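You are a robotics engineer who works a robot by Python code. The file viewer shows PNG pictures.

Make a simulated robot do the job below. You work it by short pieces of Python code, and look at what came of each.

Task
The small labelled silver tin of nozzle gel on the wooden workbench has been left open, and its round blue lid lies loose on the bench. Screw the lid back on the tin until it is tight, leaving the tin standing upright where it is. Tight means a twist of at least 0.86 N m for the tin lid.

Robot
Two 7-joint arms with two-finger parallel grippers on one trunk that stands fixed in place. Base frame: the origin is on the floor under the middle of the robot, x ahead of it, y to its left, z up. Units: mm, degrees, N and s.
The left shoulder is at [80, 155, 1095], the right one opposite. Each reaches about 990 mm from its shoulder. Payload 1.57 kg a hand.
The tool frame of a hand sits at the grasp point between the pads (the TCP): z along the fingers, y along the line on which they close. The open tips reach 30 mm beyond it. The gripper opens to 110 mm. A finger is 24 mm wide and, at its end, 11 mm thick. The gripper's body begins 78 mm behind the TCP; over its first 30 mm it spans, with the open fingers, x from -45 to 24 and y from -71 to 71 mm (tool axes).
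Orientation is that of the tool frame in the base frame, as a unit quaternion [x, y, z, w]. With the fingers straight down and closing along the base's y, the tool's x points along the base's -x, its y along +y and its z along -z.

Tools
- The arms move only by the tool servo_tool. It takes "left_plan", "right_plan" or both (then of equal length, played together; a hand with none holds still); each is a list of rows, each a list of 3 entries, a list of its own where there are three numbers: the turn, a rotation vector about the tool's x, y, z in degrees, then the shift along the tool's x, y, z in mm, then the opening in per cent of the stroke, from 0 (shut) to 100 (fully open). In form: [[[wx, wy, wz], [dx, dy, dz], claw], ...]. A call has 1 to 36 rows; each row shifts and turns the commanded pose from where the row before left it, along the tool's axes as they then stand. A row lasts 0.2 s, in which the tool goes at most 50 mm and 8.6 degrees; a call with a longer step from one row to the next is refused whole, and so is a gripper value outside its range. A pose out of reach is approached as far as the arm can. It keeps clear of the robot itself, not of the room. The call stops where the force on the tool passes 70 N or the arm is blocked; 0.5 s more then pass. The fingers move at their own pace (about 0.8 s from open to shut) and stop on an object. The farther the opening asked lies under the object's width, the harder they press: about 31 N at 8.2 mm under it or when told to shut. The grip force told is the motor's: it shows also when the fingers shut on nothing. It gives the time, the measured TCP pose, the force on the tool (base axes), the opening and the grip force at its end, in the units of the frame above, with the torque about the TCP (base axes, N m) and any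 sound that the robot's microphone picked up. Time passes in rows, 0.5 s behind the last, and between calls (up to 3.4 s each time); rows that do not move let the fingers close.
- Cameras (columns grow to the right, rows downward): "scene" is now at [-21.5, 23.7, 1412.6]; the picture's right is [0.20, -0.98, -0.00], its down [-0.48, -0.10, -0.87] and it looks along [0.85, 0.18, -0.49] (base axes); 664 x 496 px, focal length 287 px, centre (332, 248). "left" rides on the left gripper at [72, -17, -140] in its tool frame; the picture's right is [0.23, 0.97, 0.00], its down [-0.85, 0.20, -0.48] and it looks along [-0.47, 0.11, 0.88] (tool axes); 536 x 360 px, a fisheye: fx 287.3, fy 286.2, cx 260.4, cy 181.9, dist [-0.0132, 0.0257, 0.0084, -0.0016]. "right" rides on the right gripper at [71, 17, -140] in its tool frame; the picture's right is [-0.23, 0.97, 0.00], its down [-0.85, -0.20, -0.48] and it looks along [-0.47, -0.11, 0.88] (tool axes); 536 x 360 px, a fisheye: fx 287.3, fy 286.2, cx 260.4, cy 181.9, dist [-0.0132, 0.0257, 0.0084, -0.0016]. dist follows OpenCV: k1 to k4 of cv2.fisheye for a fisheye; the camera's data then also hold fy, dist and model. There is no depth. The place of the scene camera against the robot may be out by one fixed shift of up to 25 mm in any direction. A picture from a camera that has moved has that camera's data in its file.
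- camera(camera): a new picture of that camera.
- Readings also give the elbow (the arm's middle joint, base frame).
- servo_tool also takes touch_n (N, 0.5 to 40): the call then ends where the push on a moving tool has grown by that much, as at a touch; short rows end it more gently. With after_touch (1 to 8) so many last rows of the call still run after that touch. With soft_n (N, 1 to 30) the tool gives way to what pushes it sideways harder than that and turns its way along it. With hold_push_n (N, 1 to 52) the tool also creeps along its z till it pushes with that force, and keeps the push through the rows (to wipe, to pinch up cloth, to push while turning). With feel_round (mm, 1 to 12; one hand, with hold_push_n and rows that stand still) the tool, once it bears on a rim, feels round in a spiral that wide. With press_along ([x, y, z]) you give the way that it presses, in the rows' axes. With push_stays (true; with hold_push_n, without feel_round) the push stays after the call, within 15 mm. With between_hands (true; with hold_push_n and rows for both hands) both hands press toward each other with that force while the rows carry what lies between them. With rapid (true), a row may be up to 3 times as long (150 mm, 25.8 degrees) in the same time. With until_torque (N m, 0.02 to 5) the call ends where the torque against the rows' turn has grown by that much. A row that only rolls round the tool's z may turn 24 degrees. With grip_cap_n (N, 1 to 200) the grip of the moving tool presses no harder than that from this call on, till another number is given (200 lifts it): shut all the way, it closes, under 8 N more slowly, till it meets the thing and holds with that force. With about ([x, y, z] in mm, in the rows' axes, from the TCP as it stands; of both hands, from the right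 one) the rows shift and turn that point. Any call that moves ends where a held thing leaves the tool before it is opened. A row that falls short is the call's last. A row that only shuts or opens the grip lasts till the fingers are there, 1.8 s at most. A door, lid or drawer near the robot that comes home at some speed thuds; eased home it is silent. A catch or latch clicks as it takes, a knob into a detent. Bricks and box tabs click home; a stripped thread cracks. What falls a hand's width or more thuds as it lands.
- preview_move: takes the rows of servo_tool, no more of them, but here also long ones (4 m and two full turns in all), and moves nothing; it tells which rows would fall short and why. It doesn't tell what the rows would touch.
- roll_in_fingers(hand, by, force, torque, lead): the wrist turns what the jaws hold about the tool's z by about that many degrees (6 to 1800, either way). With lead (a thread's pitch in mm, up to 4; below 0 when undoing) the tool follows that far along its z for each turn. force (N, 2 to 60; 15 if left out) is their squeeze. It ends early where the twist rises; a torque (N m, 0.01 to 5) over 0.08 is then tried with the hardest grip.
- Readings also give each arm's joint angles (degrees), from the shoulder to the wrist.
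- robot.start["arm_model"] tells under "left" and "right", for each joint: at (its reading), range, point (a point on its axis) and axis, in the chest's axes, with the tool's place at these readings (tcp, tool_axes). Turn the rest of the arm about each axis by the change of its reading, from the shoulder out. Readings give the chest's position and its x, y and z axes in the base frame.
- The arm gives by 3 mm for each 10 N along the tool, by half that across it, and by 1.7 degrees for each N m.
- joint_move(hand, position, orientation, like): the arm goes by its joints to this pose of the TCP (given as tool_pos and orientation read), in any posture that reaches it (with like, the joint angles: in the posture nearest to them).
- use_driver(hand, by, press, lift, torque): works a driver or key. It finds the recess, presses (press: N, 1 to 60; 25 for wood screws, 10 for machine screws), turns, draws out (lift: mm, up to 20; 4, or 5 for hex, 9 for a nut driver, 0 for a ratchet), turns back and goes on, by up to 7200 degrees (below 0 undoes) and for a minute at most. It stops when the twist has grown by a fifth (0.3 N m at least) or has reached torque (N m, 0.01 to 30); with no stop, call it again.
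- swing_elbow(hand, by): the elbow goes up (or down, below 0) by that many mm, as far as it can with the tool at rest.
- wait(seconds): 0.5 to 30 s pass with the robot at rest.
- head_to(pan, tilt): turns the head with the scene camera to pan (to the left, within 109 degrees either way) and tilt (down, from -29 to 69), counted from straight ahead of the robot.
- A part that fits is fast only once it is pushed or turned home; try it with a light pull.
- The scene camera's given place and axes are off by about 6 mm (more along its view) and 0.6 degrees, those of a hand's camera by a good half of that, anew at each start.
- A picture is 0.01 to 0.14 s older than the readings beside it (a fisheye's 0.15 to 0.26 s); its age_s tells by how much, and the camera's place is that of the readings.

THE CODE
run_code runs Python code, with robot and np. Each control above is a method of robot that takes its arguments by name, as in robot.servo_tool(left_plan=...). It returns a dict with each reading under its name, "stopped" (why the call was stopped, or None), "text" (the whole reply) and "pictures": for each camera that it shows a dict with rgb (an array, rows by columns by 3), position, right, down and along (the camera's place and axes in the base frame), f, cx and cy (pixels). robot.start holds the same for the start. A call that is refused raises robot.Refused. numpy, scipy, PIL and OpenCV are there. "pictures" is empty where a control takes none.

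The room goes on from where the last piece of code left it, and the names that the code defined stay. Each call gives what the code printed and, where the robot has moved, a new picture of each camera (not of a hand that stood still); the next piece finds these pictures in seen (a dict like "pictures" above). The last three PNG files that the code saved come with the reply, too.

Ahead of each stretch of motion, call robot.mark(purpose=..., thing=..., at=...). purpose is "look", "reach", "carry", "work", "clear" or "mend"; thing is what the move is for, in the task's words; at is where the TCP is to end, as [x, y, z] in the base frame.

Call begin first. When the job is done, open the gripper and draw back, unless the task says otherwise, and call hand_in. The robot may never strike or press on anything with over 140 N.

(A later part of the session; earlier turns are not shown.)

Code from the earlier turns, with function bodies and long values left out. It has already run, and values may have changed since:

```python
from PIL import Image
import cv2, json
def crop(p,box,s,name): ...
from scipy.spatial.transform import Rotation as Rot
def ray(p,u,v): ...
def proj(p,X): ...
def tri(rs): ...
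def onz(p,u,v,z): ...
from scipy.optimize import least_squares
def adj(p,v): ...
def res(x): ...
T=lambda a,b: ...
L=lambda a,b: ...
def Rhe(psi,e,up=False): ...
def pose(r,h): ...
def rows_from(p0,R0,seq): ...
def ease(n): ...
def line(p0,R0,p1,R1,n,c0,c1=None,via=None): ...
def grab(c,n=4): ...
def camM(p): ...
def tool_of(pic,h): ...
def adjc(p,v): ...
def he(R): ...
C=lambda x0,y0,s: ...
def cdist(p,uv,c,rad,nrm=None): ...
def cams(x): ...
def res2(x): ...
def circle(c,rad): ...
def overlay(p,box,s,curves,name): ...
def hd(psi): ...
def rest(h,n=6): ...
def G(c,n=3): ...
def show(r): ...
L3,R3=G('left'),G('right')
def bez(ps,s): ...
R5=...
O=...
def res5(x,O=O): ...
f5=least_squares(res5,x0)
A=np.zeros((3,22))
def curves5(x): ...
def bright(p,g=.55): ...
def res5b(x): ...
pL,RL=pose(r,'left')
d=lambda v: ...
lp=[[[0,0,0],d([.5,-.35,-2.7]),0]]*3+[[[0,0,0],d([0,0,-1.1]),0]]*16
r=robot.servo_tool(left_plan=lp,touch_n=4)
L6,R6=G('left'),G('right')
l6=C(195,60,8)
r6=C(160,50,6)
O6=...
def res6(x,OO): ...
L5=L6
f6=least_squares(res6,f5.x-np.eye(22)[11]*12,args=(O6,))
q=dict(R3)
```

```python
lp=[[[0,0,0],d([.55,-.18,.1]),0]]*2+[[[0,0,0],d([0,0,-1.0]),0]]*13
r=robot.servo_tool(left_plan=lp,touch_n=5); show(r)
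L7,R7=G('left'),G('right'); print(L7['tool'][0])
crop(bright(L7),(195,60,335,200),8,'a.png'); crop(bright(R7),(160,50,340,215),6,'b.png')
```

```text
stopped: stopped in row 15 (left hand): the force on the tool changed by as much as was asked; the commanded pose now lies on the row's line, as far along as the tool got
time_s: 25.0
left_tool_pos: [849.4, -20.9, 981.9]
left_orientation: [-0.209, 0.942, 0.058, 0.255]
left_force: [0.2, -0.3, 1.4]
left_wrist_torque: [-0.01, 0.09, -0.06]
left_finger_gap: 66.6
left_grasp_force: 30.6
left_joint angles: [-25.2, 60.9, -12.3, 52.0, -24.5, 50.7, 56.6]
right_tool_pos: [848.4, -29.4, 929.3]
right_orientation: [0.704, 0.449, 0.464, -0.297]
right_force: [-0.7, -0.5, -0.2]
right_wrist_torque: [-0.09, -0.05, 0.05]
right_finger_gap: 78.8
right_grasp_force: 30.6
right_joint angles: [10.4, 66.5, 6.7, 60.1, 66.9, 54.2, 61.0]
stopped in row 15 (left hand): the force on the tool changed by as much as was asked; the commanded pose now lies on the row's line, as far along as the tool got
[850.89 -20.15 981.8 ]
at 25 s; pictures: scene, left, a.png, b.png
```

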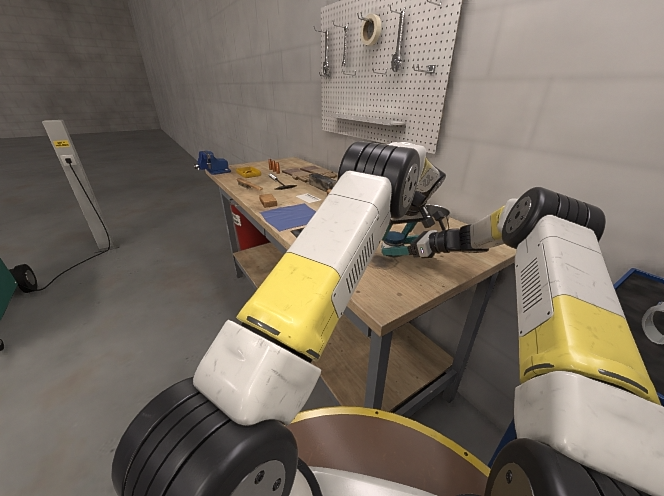

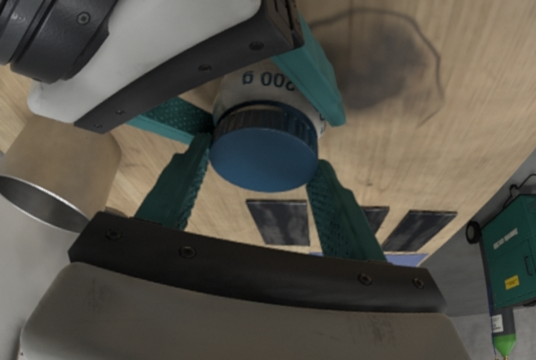

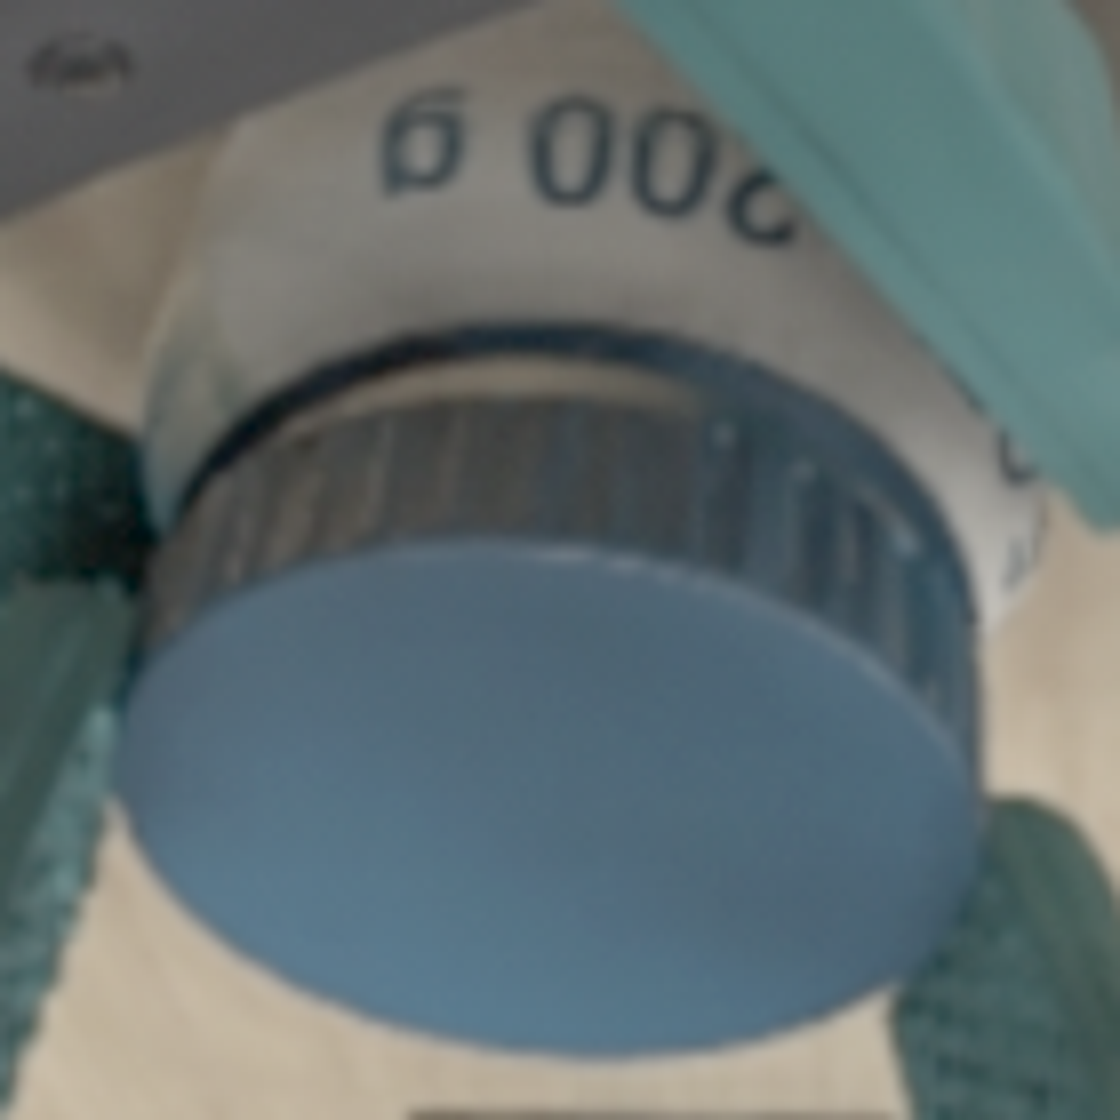

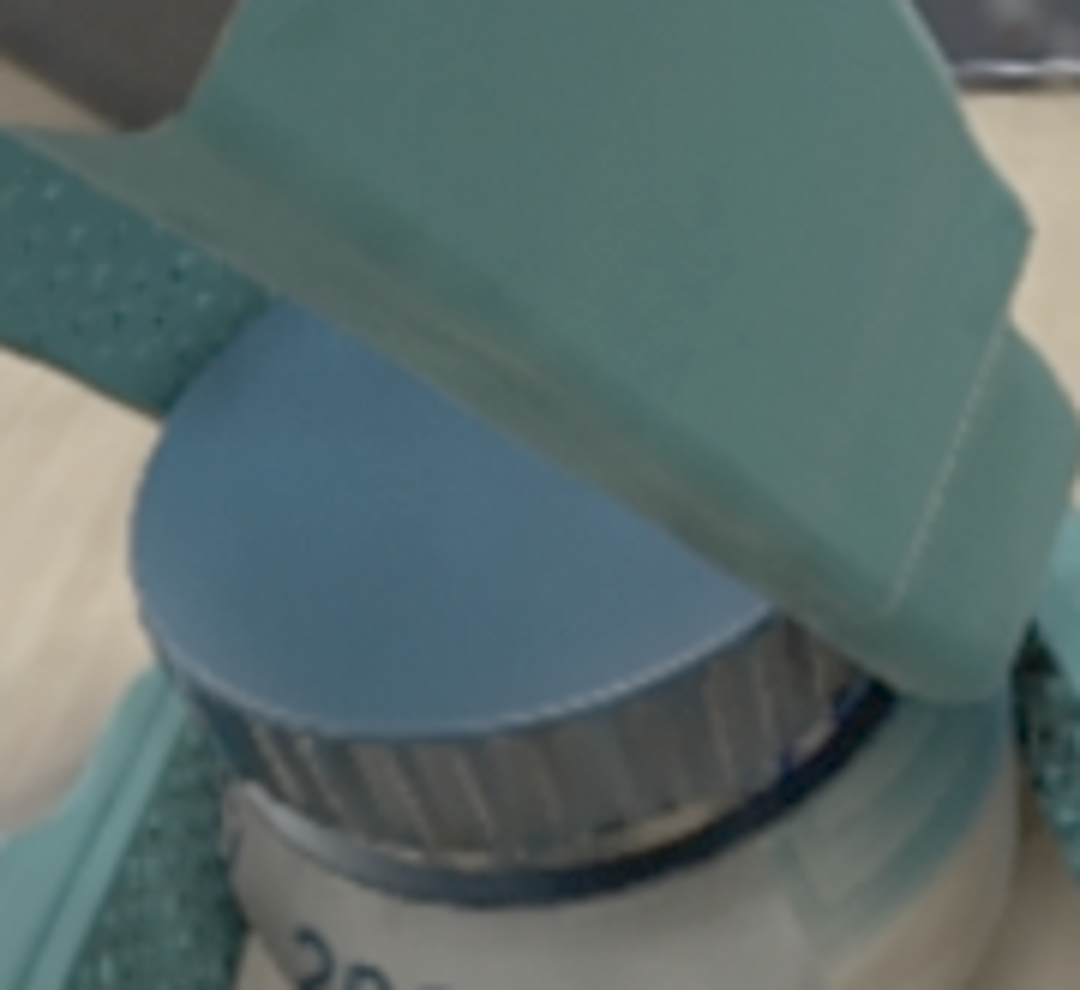

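```python
RLg=Rhe(25,59.8); DOWN=RLg.inv().apply([0,0,-1]); FWD=RLg.inv().apply(hd(25)); ABOUT=9*FWD+27*DOWN
def swing(deg,claw,dz=0.,mx=8.3,ramp=(.4,.8)):
    k=len(ramp); n=2*k
    while True:
        w=np.array(list(ramp)+[1]*(n-2*k)+list(ramp[::-1]),float); w/=w.sum()
        if abs(deg)*w.max()<=mx: break
        n+=1
    return [[(DOWN*deg*a).tolist(),(DOWN*dz*a).tolist(),claw] for a in w]
def plain(rows):
    return [[w,(np.array(s)+ABOUT-Rot.from_rotvec(np.radians(w)).apply(ABOUT)).tolist(),c] for w,s,c in rows]
print(robot.preview_move(left_plan=plain(swing(110,0,ramp=(1,),mx=5.01)))['text'])
lp=[[[0,0,0],(DOWN*1.0).tolist(),0]]+swing(90,0,dz=1.0)
pv=robot.preview_move(left_plan=plain(lp)); print(pv['text'])
if 'every row' in pv['text']:
    robot.mark(purpose='work',thing='blue lid',at=(np.r_[858,-16.5,980]-9*hd(-65)).tolist())
    r=robot.servo_tool(left_plan=lp,about=ABOUT.tolist(),until_torque=0.7); show(r); print(he(pose(r,'left')[1]))
    L8,R8=G('left'),G('right'); print(L8['tool'][0])
    crop(bright(L8),(195,60,335,200),7,'a.png'); crop(bright(R8),(160,50,340,250),5,'b.png')
```

```text
left hand would fall short: row 21, 22 (row 21: the arm is stretched; short by 2.0 mm and 5.0 degrees; no clear posture reaches the last pose from here; it does with the tool turned by [2.0, -26.0, 15.0] degrees about the base axes)
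every row is in reach
stopped: None
time_s: 28.2
left_tool_pos: [853.8, -8.4, 981.4]
left_orientation: [0.52, 0.813, -0.143, 0.22]
left_force: [-1.1, -1.6, 4.6]
left_wrist_torque: [0.06, -0.02, 0.03]
left_finger_gap: 66.6
left_grasp_force: 31.1
left_joint angles: [5.4, 68.7, 38.0, 37.5, -19.9, 63.9, -54.2]
right_tool_pos: [850.8, -27.8, 930.0]
right_orientation: [0.704, 0.448, 0.464, -0.297]
right_force: [-0.5, 3.1, 1.0]
right_wrist_torque: [-0.06, -0.03, -0.01]
right_finger_gap: 78.8
right_grasp_force: 30.8
right_joint angles: [10.4, 66.5, 6.8, 60.1, 67.0, 54.1, 61.0]
[-65.63  59.58  -0.21]
[855.34  -9.56 981.34]
at 28 s; pictures: scene, left, a.png, b.png
```

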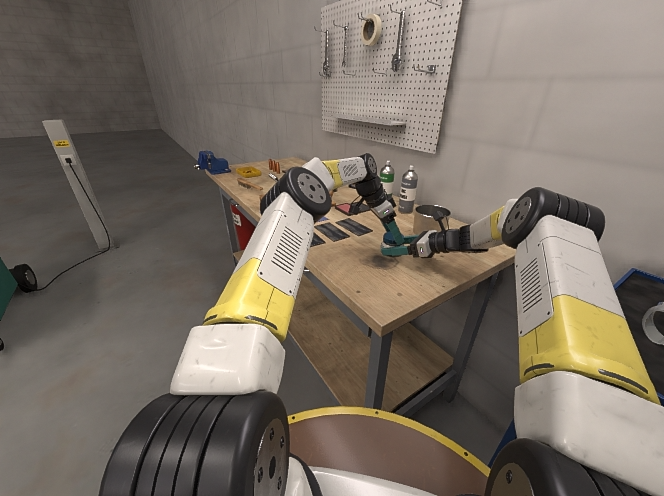

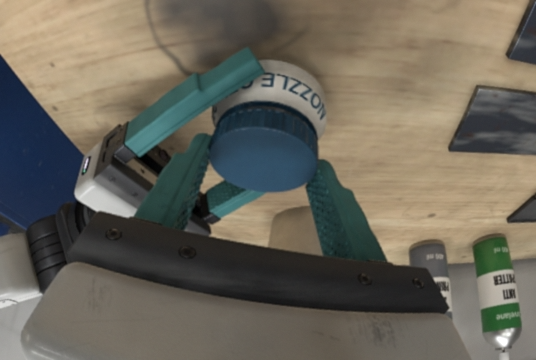

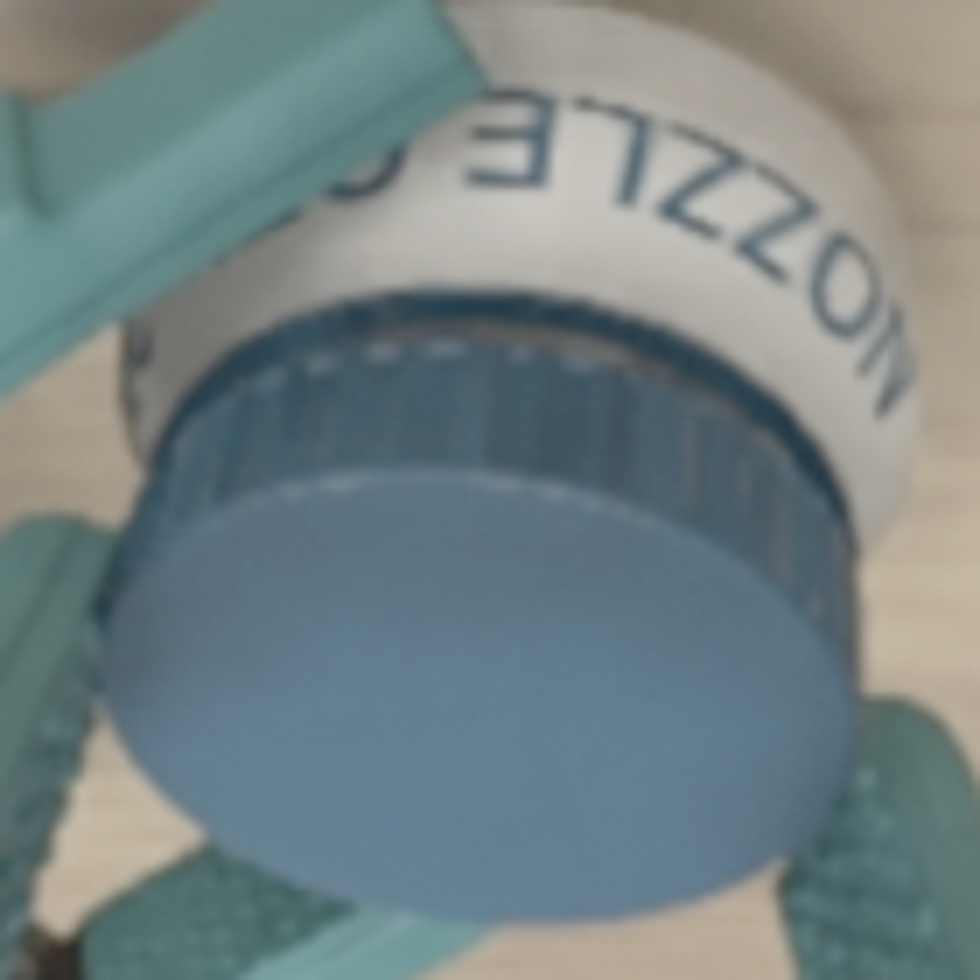

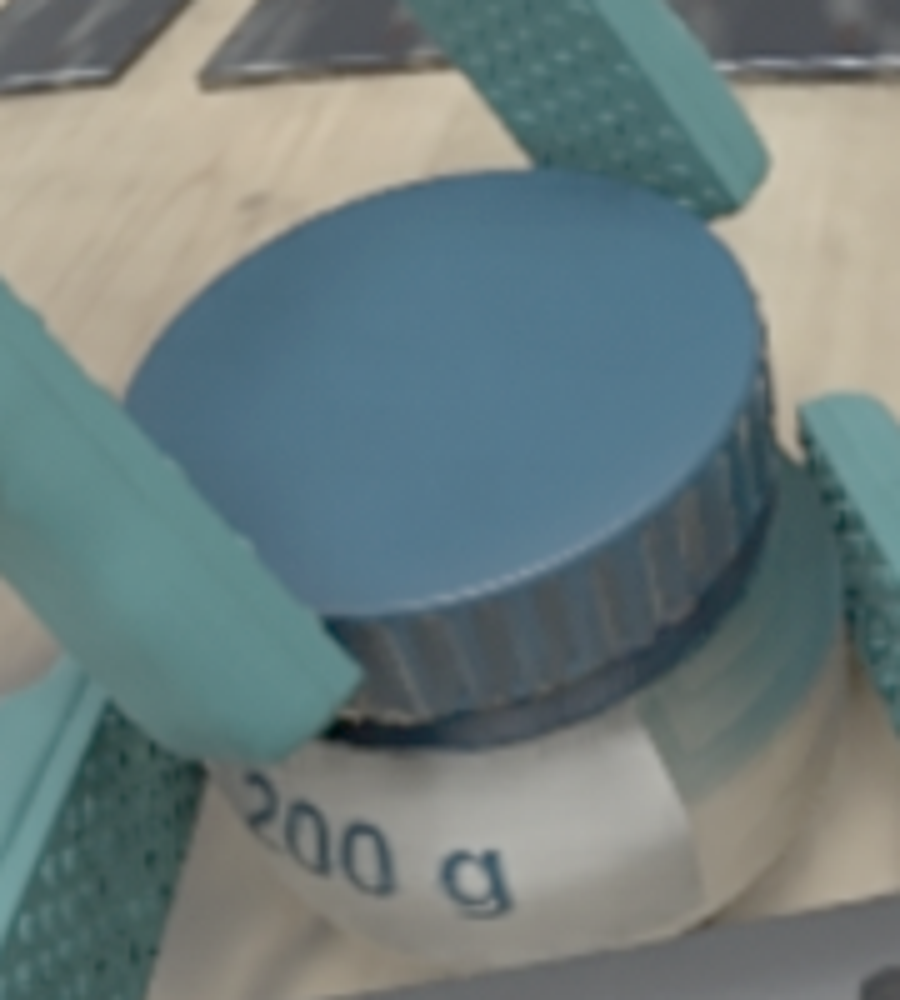

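```python
AX=np.array([858,-16.8])
def back(deg,up):
    robot.mark(purpose='reach',thing='blue lid',at=(np.r_[AX,980]-9*hd(23)).tolist())
    lp=[[[0,0,0],[0,0,0],69]]+swing(-deg,69,dz=-up)+[[[0,0,0],[0,0,0],0]]
    r=robot.servo_tool(left_plan=lp,about=ABOUT.tolist()); brief(r); return r
def brief(r):
    print(r['stopped'],'|',r['time_s'],r['left_tool_pos'],he(pose(r,'left')[1]),'F',r['left_force'],'T',r['left_wrist_torque'],'gap',r['left_finger_gap'],r['left_grasp_force'],'| right F',r['right_force'],'T',r['right_wrist_torque'],r['right_finger_gap'])
    for l in r['text'].split('\n'):
        if not l.startswith(('left','right','time','chest','head')): print('  ',l)
def turn(deg,dz,tq):
    robot.mark(purpose='work',thing='blue lid',at=(np.r_[AX,979]-9*hd(-65)).tolist())
    lp=swing(deg,0,dz=dz); lp[0][1]=(DOWN*.9).tolist()
    r=robot.servo_tool(left_plan=lp,about=ABOUT.tolist(),until_torque=tq); brief(r); return r
r=back(88,1.0)
if r['stopped'] is None and np.linalg.norm(r['left_force'])<8 and 64<r['left_finger_gap']<69:
    r=turn(88,.9,.5)
L9,R9=G('left'),G('right'); print(L9['tool'][0])
crop(bright(L9),(195,60,335,200),7,'a.png'); crop(bright(R9),(160,50,340,250),5,'b.png')
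```

```text
None | 33.3 [848.6, -20.7, 980.3] [22.72 59.84 -0.05] F [-0.9, 1.4, 0.7] T [0.01, -0.02, -0.06] gap 66.9 30.8 | right F [0.9, -0.9, 0.5] T [0.0, 0.06, -0.01] 78.8
None | 36.3 [853.2, -7.9, 980.0] [-65.93  59.61  -0.37] F [-4.7, -1.4, 1.2] T [0.01, 0.1, 0.02] gap 66.9 31.5 | right F [3.8, 1.2, -0.2] T [0.01, 0.01, -0.1] 78.8
[855.63  -7.2  980.03]
at 36 s; pictures: scene, a.png, b.png
```

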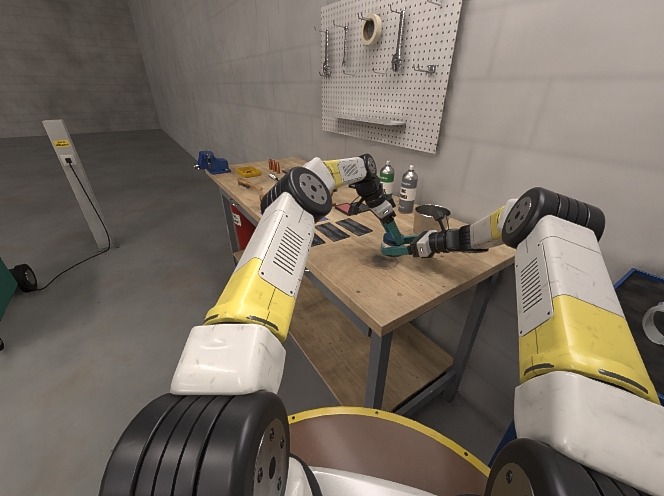

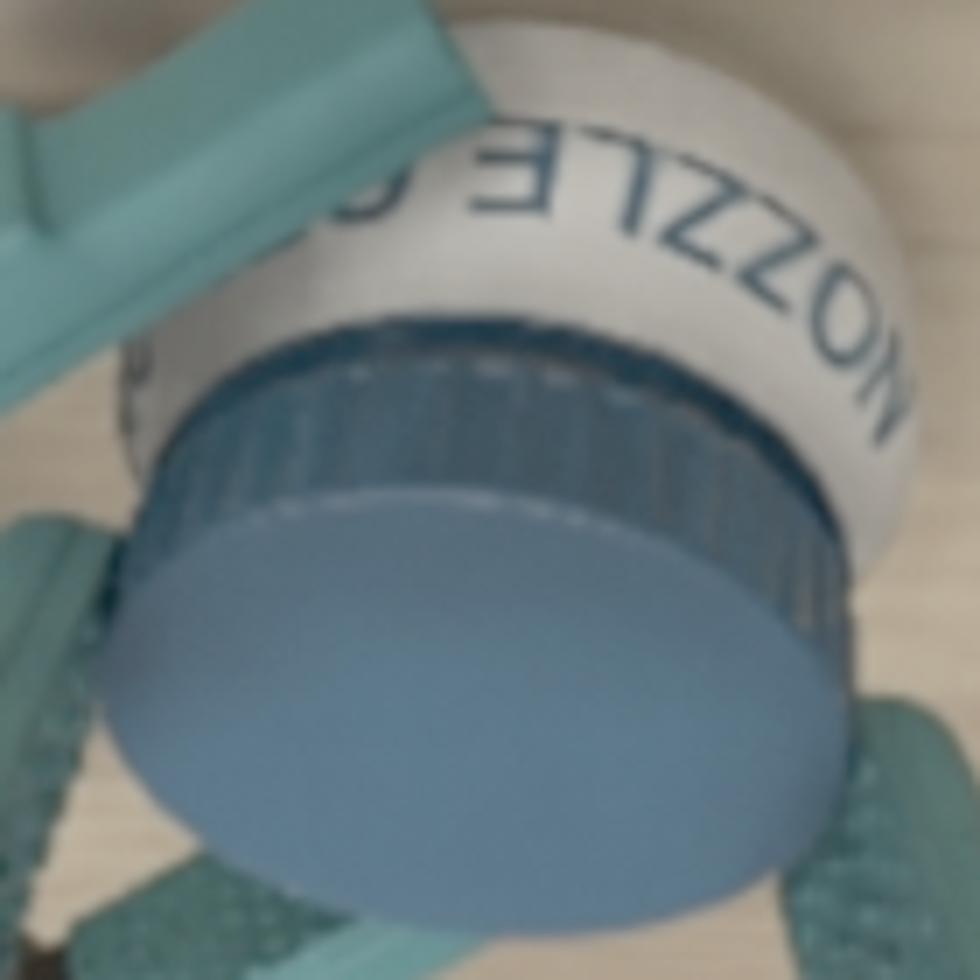

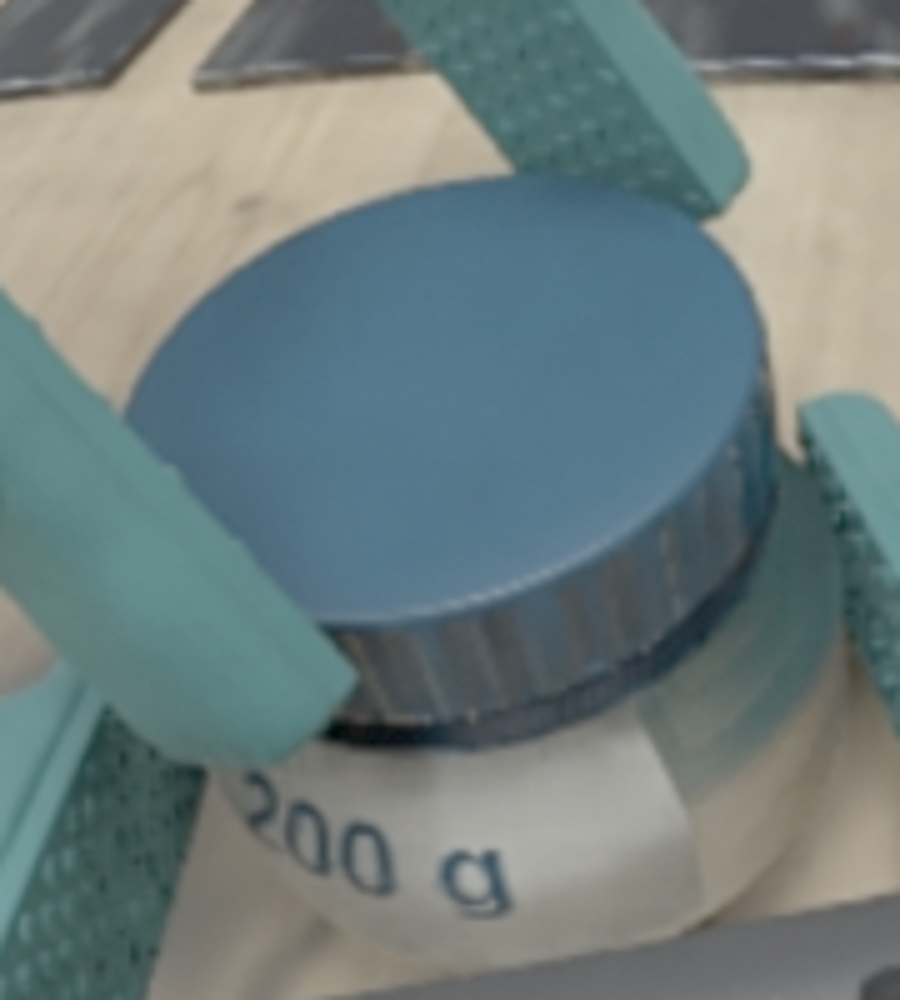

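```python
def back(deg,up,fw=0.):
    robot.mark(purpose='reach',thing='blue lid',at=(np.r_[AX,980]-9*hd(23)).tolist())
    sw=swing(-deg,69,dz=-up); sw[-2][1]=(np.array(sw[-2][1])+fw*FWD).tolist()
    r=robot.servo_tool(left_plan=[[[0,0,0],[0,0,0],69]]+sw+[[[0,0,0],[0,0,0],0]],about=ABOUT.tolist()); brief(r); return r
def turn(deg,dz,tq,mx=5.):
    robot.mark(purpose='work',thing='blue lid',at=(np.r_[AX,979]-9*hd(-65)).tolist())
    lp=swing(deg,0,dz=dz,mx=mx); lp[0][1]=(DOWN*.9).tolist()
    r=robot.servo_tool(left_plan=lp,about=ABOUT.tolist(),until_torque=tq); brief(r); return r
r=back(88,1.2,1.0)
if r['stopped'] is None and np.linalg.norm(r['left_force'])<8 and 64<r['left_finger_gap']<69:
    r=turn(88,.9,.3)
L9,R9=G('left'),G('right'); print(L9['tool'][0])
crop(bright(L9),(195,60,335,200),7,'a.png'); crop(bright(R9),(160,50,340,250),5,'b.png')
```

```text
None | 41.9 [851.4, -19.2, 980.9] [22.65 59.86 -0.02] F [0.1, -0.1, -0.5] T [-0.03, 0.11, 0.04] gap 66.0 30.8 | right F [-0.9, -1.1, 1.1] T [0.04, -0.14, -0.05] 78.8
stopped in row 17 (left hand): the torque grew by the amount asked; the commanded pose is now the measured one | 45.6 [851.5, -11.4, 981.5] [-49.04  59.54  -0.49] F [-1.5, -0.3, 0.9] T [-0.01, 0.02, -0.59] gap 66.2 31.1 | right F [1.8, -1.4, -0.2] T [0.03, 0.02, 0.51] 78.8
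   stopped in row 17 (left hand): the torque grew by the amount asked; the commanded pose is now the measured one
[854.19 -11.17 981.07]
at 46 s; pictures: scene, left, a.png, b.png
```

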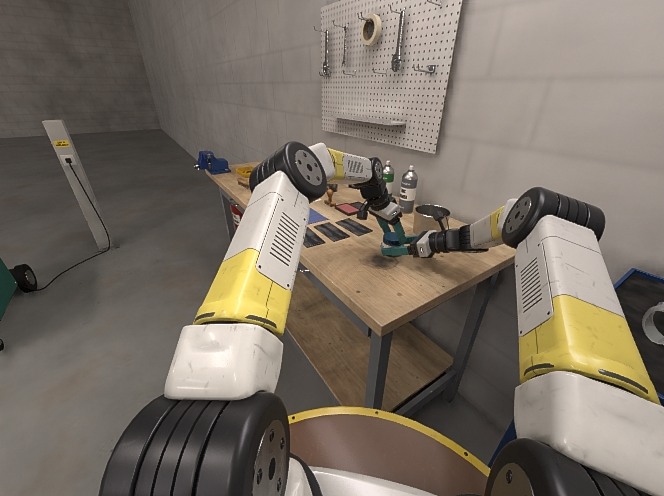

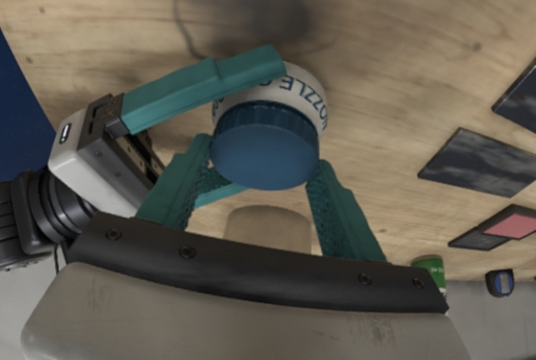

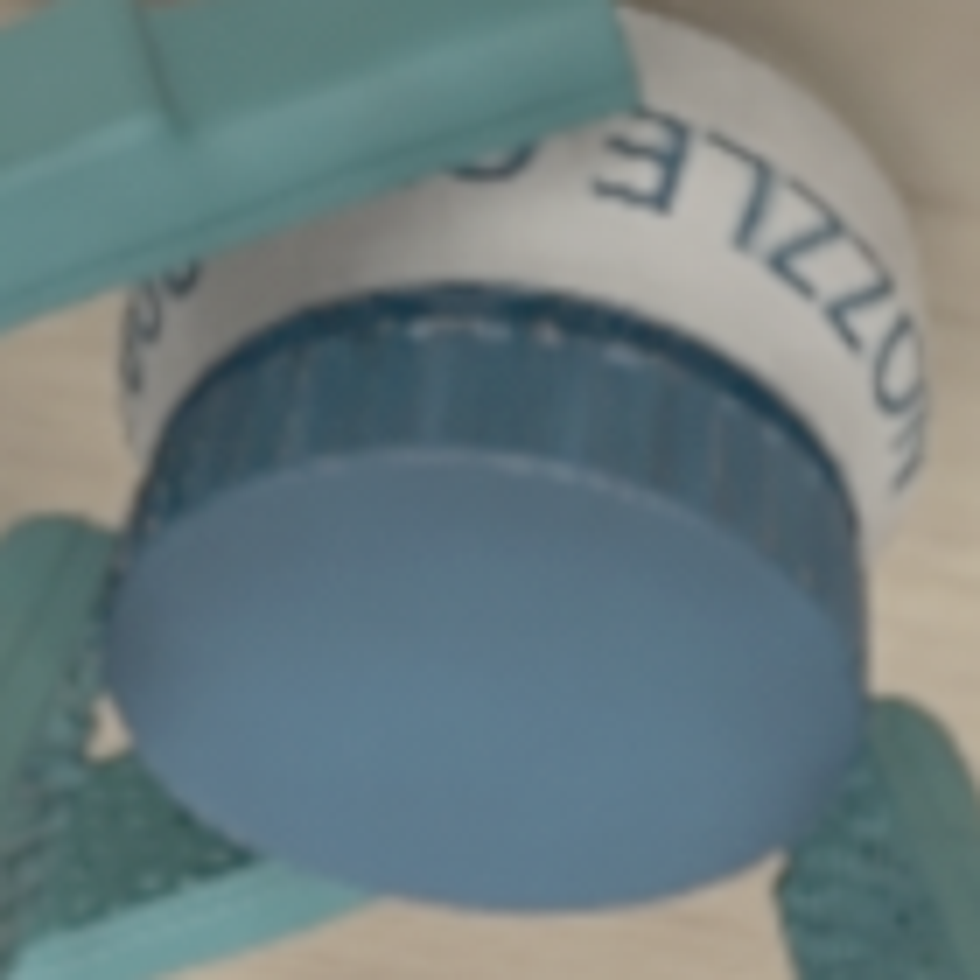

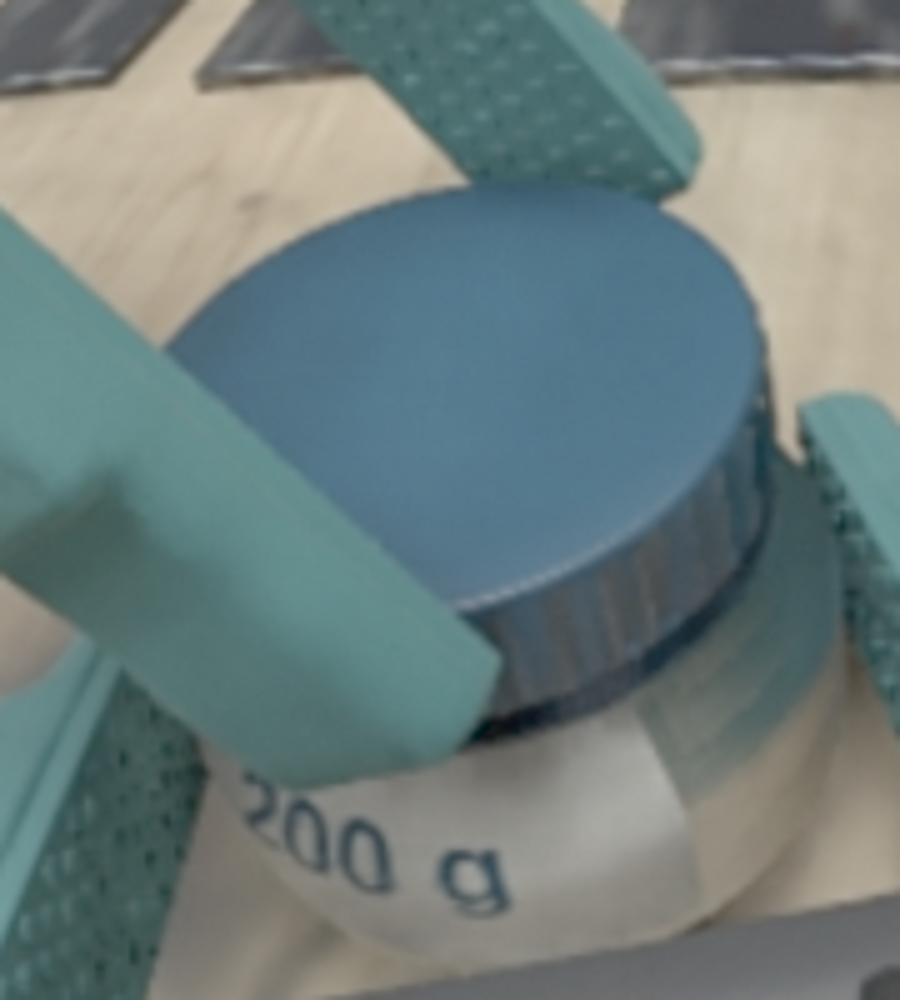

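```python
def creep(deg,n,tq):
    r=robot.servo_tool(left_plan=[[(DOWN*deg/n).tolist(),[0,0,0],0]]*n,about=ABOUT.tolist(),until_torque=tq); brief(r); print(he(pose(r,'right')[1])); return r
robot.mark(purpose='work',thing='blue lid',at=(np.r_[AX,980]-9*hd(-58)).tolist())
r=creep(6,5,1.75)
```

```text
None | 47.7 [853.2, -10.5, 980.5] [-52.18  59.83  -0.38] F [0.2, 0.9, 0.0] T [0.06, -0.13, 0.66] gap 66.2 31.1 | right F [-0.2, -0.9, 0.6] T [0.02, 0.01, -0.7] 78.8
[63.25 23.06 -0.2 ]
at 48 s; pictures: scene, left
```

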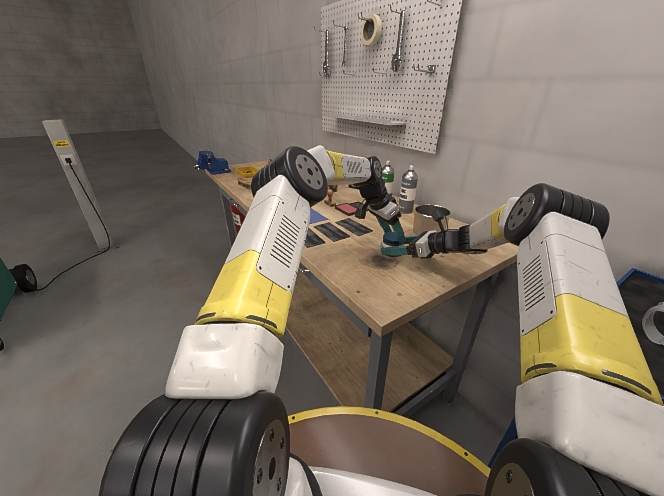

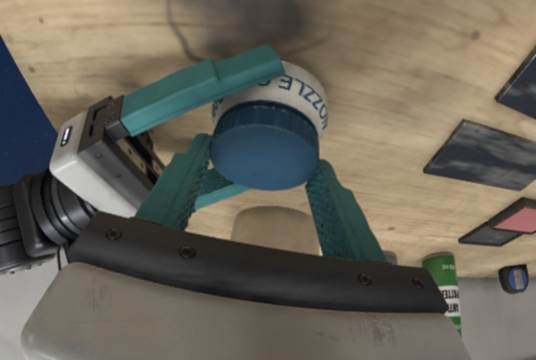

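```python
La=G('left'); Ra=G('right')
r=creep(2.2,3,1.3)
Lb=G('left'); Rb=G('right')
def pair(a,b,box,s,name):
    ims=[Image.fromarray(bright(p)['rgb']).crop(box) for p in (a,b)]
    Image.fromarray(np.vstack([np.array(i.resize((i.width*s,i.height*s),Image.BICUBIC)) for i in ims])).save(name)
pair(La,Lb,(195,70,335,140),8,'a.png'); pair(R9,Rb,(180,140,340,240),6,'b.png')
```

```text
None | 48.8 [854.2, -10.1, 980.3] [-54.83  59.71  -0.43] F [-0.5, 1.2, -0.4] T [0.16, 0.01, 0.71] gap 66.2 30.7 | right F [-0.3, -1.6, -0.3] T [0.0, 0.04, -0.67] 78.3
[63.39 23.34 -0.11]
at 49 s; pictures: scene, a.png, b.png
```

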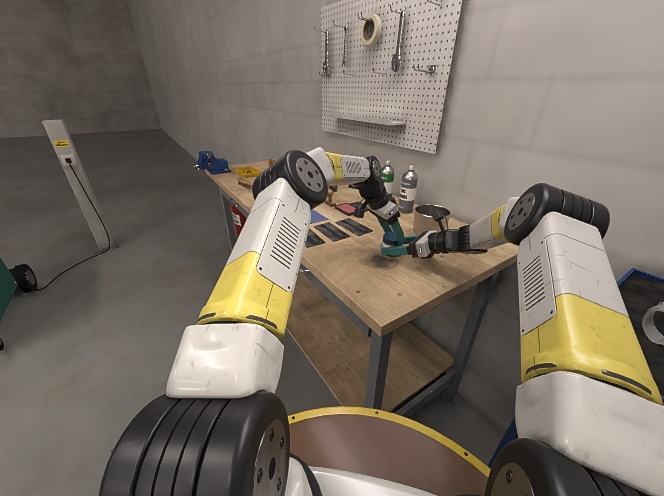

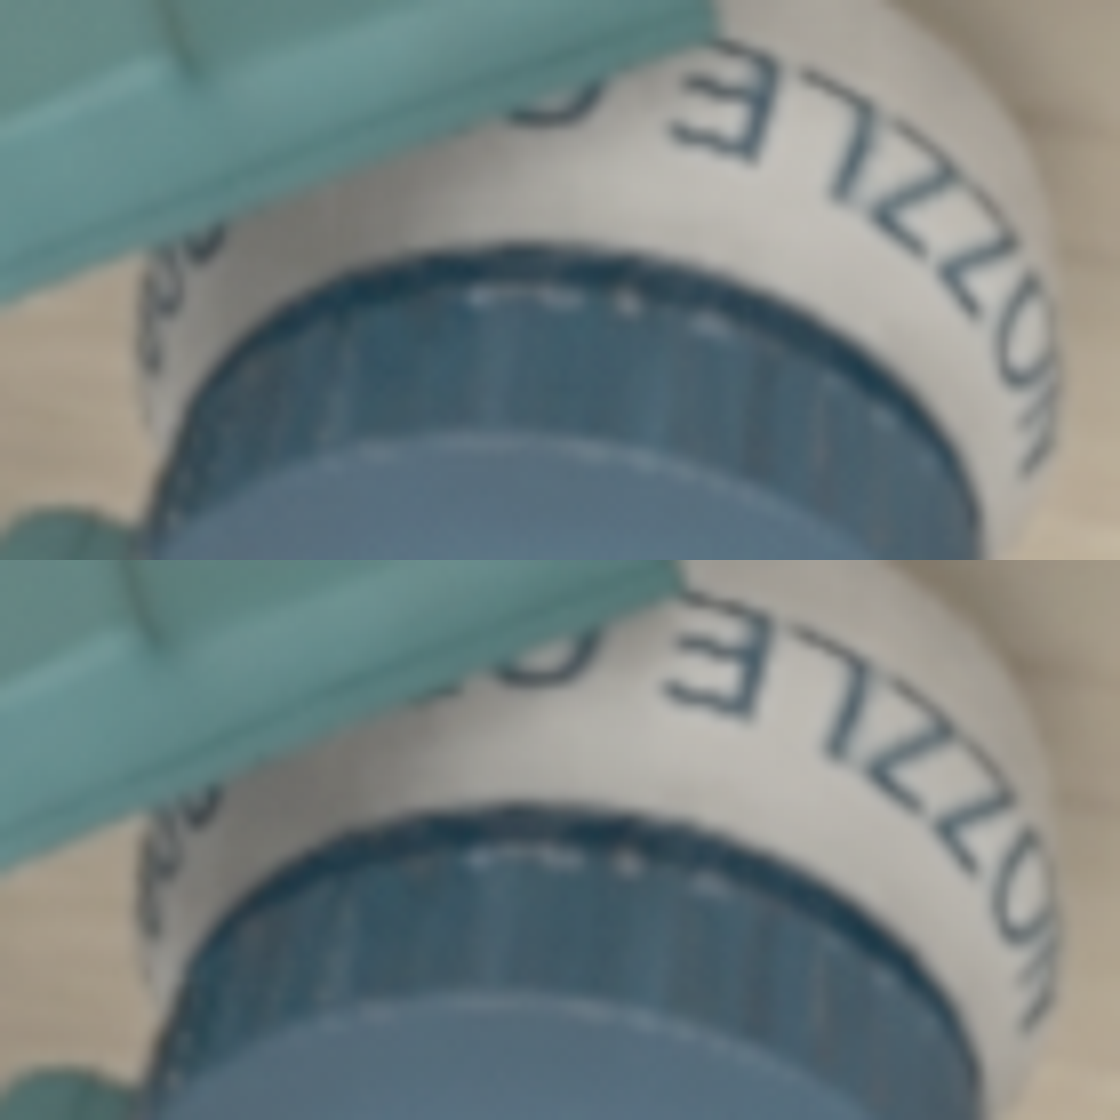

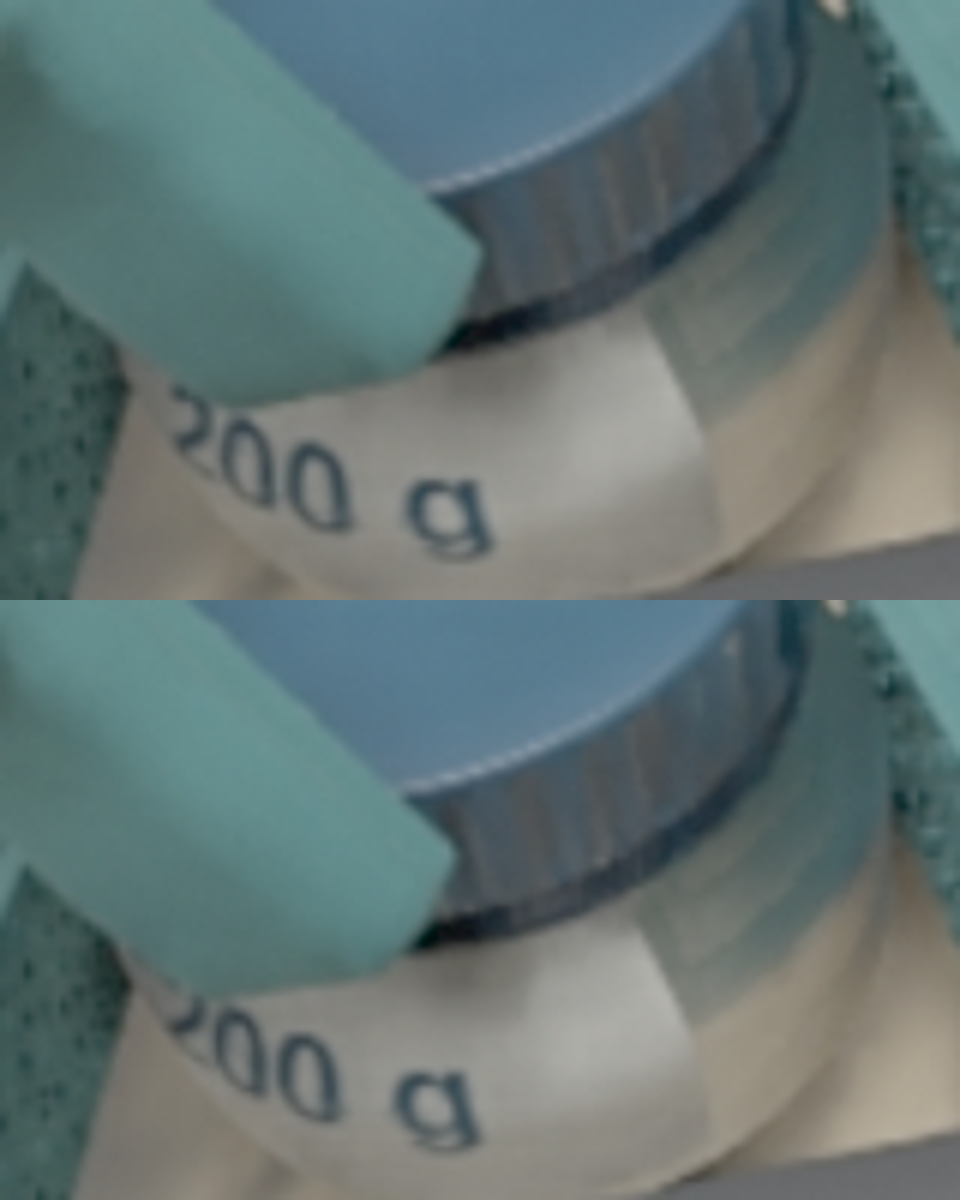

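```python
def shift(a,b,box):
    g=lambda p:cv2.cvtColor(p['rgb'],cv2.COLOR_RGB2GRAY).astype(np.float32)
    x0,y0,x1,y1=box; t=g(a)[y0:y1,x0:x1]; m=12; I=g(b)[y0-m:y1+m,x0-m:x1+m]
    c=cv2.matchTemplate(I,t,cv2.TM_CCOEFF_NORMED); j,i=np.unravel_index(c.argmax(),c.shape)
    W=np.array([[1,0,i],[0,1,j]],np.float32)
    try: cc,W=cv2.findTransformECC(t,I,W,cv2.MOTION_TRANSLATION,(3,100,1e-5),None,1)
    except Exception as e: cc=-1
    return (W[:,2]-m).round(2),round(cc,3)
for n_,a,b in (('R3-R7',R3,R7),('R7-R8',R7,R8),('R8-R9',R8,R9),('R9-Ra',R9,Ra),('Ra-Rb',Ra,Rb)): print(n_,'label',shift(a,b,(243,216,268,237)))
for n_,a,b in (('L9-La',L9,La),('La-Lb',La,Lb)): print(n_,'label',shift(a,b,(277,79,310,97)),'lid ribs',shift(a,b,(232,108,300,122)),'lid edge',shift(a,b,(250,104,280,112)))
w=robot.wait(seconds=0.5); brief(w)
```

```text
R3-R7 label (array([-0.13,  0.28], dtype=float32), 0.961)
R7-R8 label (array([-0.2 , -0.31], dtype=float32), 0.956)
R8-R9 label (array([-0.39, -0.37], dtype=float32), 0.935)
R9-Ra label (array([-0.1 ,  0.02], dtype=float32), 0.996)
Ra-Rb label (array([-1.84, -1.26], dtype=float32), 0.988)
L9-La label (array([-0.93, -0.34], dtype=float32), 0.992) lid ribs (array([-0.07,  0.05], dtype=float32), 0.991) lid edge (array([0.07, 0.08], dtype=float32), 0.982)
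La-Lb label (array([-0.76, -0.3 ], dtype=float32), 0.985) lid ribs (array([0.03, 0.01], dtype=float32), 0.989) lid edge (array([0.07, 0.13], dtype=float32), 0.982)
None | 49.3 [854.2, -10.1, 980.3] [-54.83  59.71  -0.43] F [-1.2, 1.8, 0.0] T [0.14, 0.0, 0.68] gap 66.2 31.2 | right F [0.5, -1.9, -0.3] T [-0.05, 0.02, -0.68] 78.5
at 49 s; pictures: scene
```

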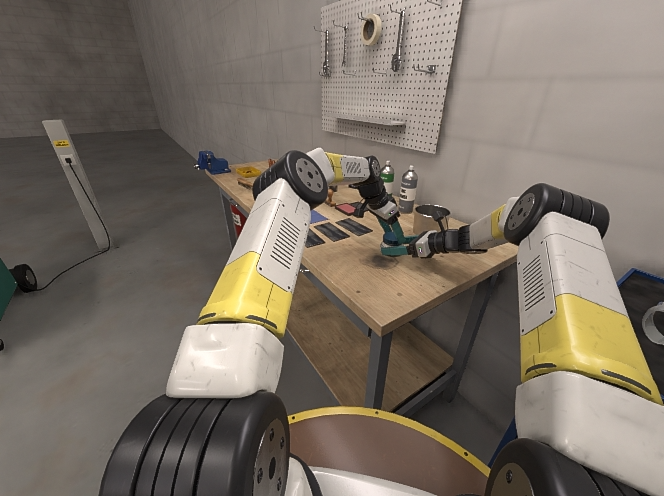

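```python
r=creep(4,4,0.5)
Lc=G('left'); Rc=G('right')
print('right label',shift(Rb,Rc,(241,215,266,236)))
print('left label',shift(Lb,Lc,(277,79,310,97)),'lid ribs',shift(Lb,Lc,(232,108,300,122)))
```

```text
None | 50.4 [853.8, -10.8, 981.7] [-59.35  59.53  -0.51] F [-0.6, 1.6, -0.8] T [0.09, 0.08, 0.36] gap 66.2 30.2 | right F [1.2, -1.2, -0.1] T [-0.05, -0.01, -0.37] 77.4
[63.77 23.28 -0.08]
right label (array([-3.68,  1.01], dtype=float32), 0.975)
left label (array([-0.49, -0.19], dtype=float32), 0.993) lid ribs (array([-0.05,  0.02], dtype=float32), 0.983)
at 50 s; pictures: scene, left
```

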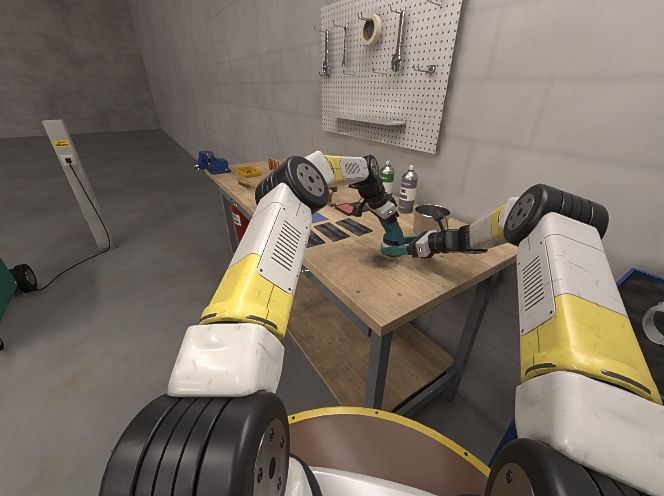

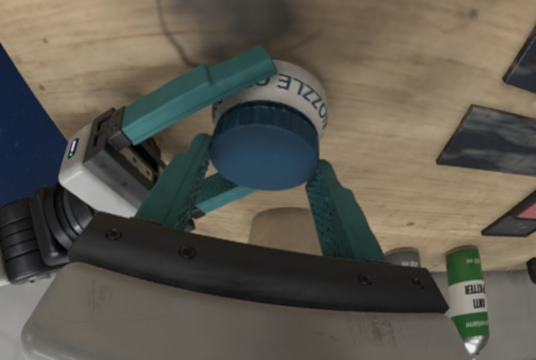

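```python
r=creep(5,5,0.85)
Ld=G('left'); Rd=G('right')
print('right label',shift(Rc,Rd,(237,216,262,237)))
print('left label',shift(Lc,Ld,(277,79,310,97)),'lid ribs',shift(Lc,Ld,(232,108,300,122)))
pair(Lc,Ld,(195,70,335,140),8,'a.png'); pair(Rb,Rd,(180,140,340,240),6,'b.png')
```

```text
None | 51.8 [855.3, -11.1, 980.6] [-63.54  59.68  -0.59] F [-4.6, -0.1, -0.4] T [0.02, 0.19, 0.82] gap 66.2 31.0 | right F [4.0, 0.9, -0.1] T [0.04, -0.01, -0.86] 76.6
[63.34 23.01 -0.28]
right label (array([-5.54,  2.69], dtype=float32), 0.966)
left label (array([-0.93, -0.34], dtype=float32), 0.987) lid ribs (array([-0.05, -0.13], dtype=float32), 0.974)
at 52 s; pictures: scene, left, a.png, b.png
```

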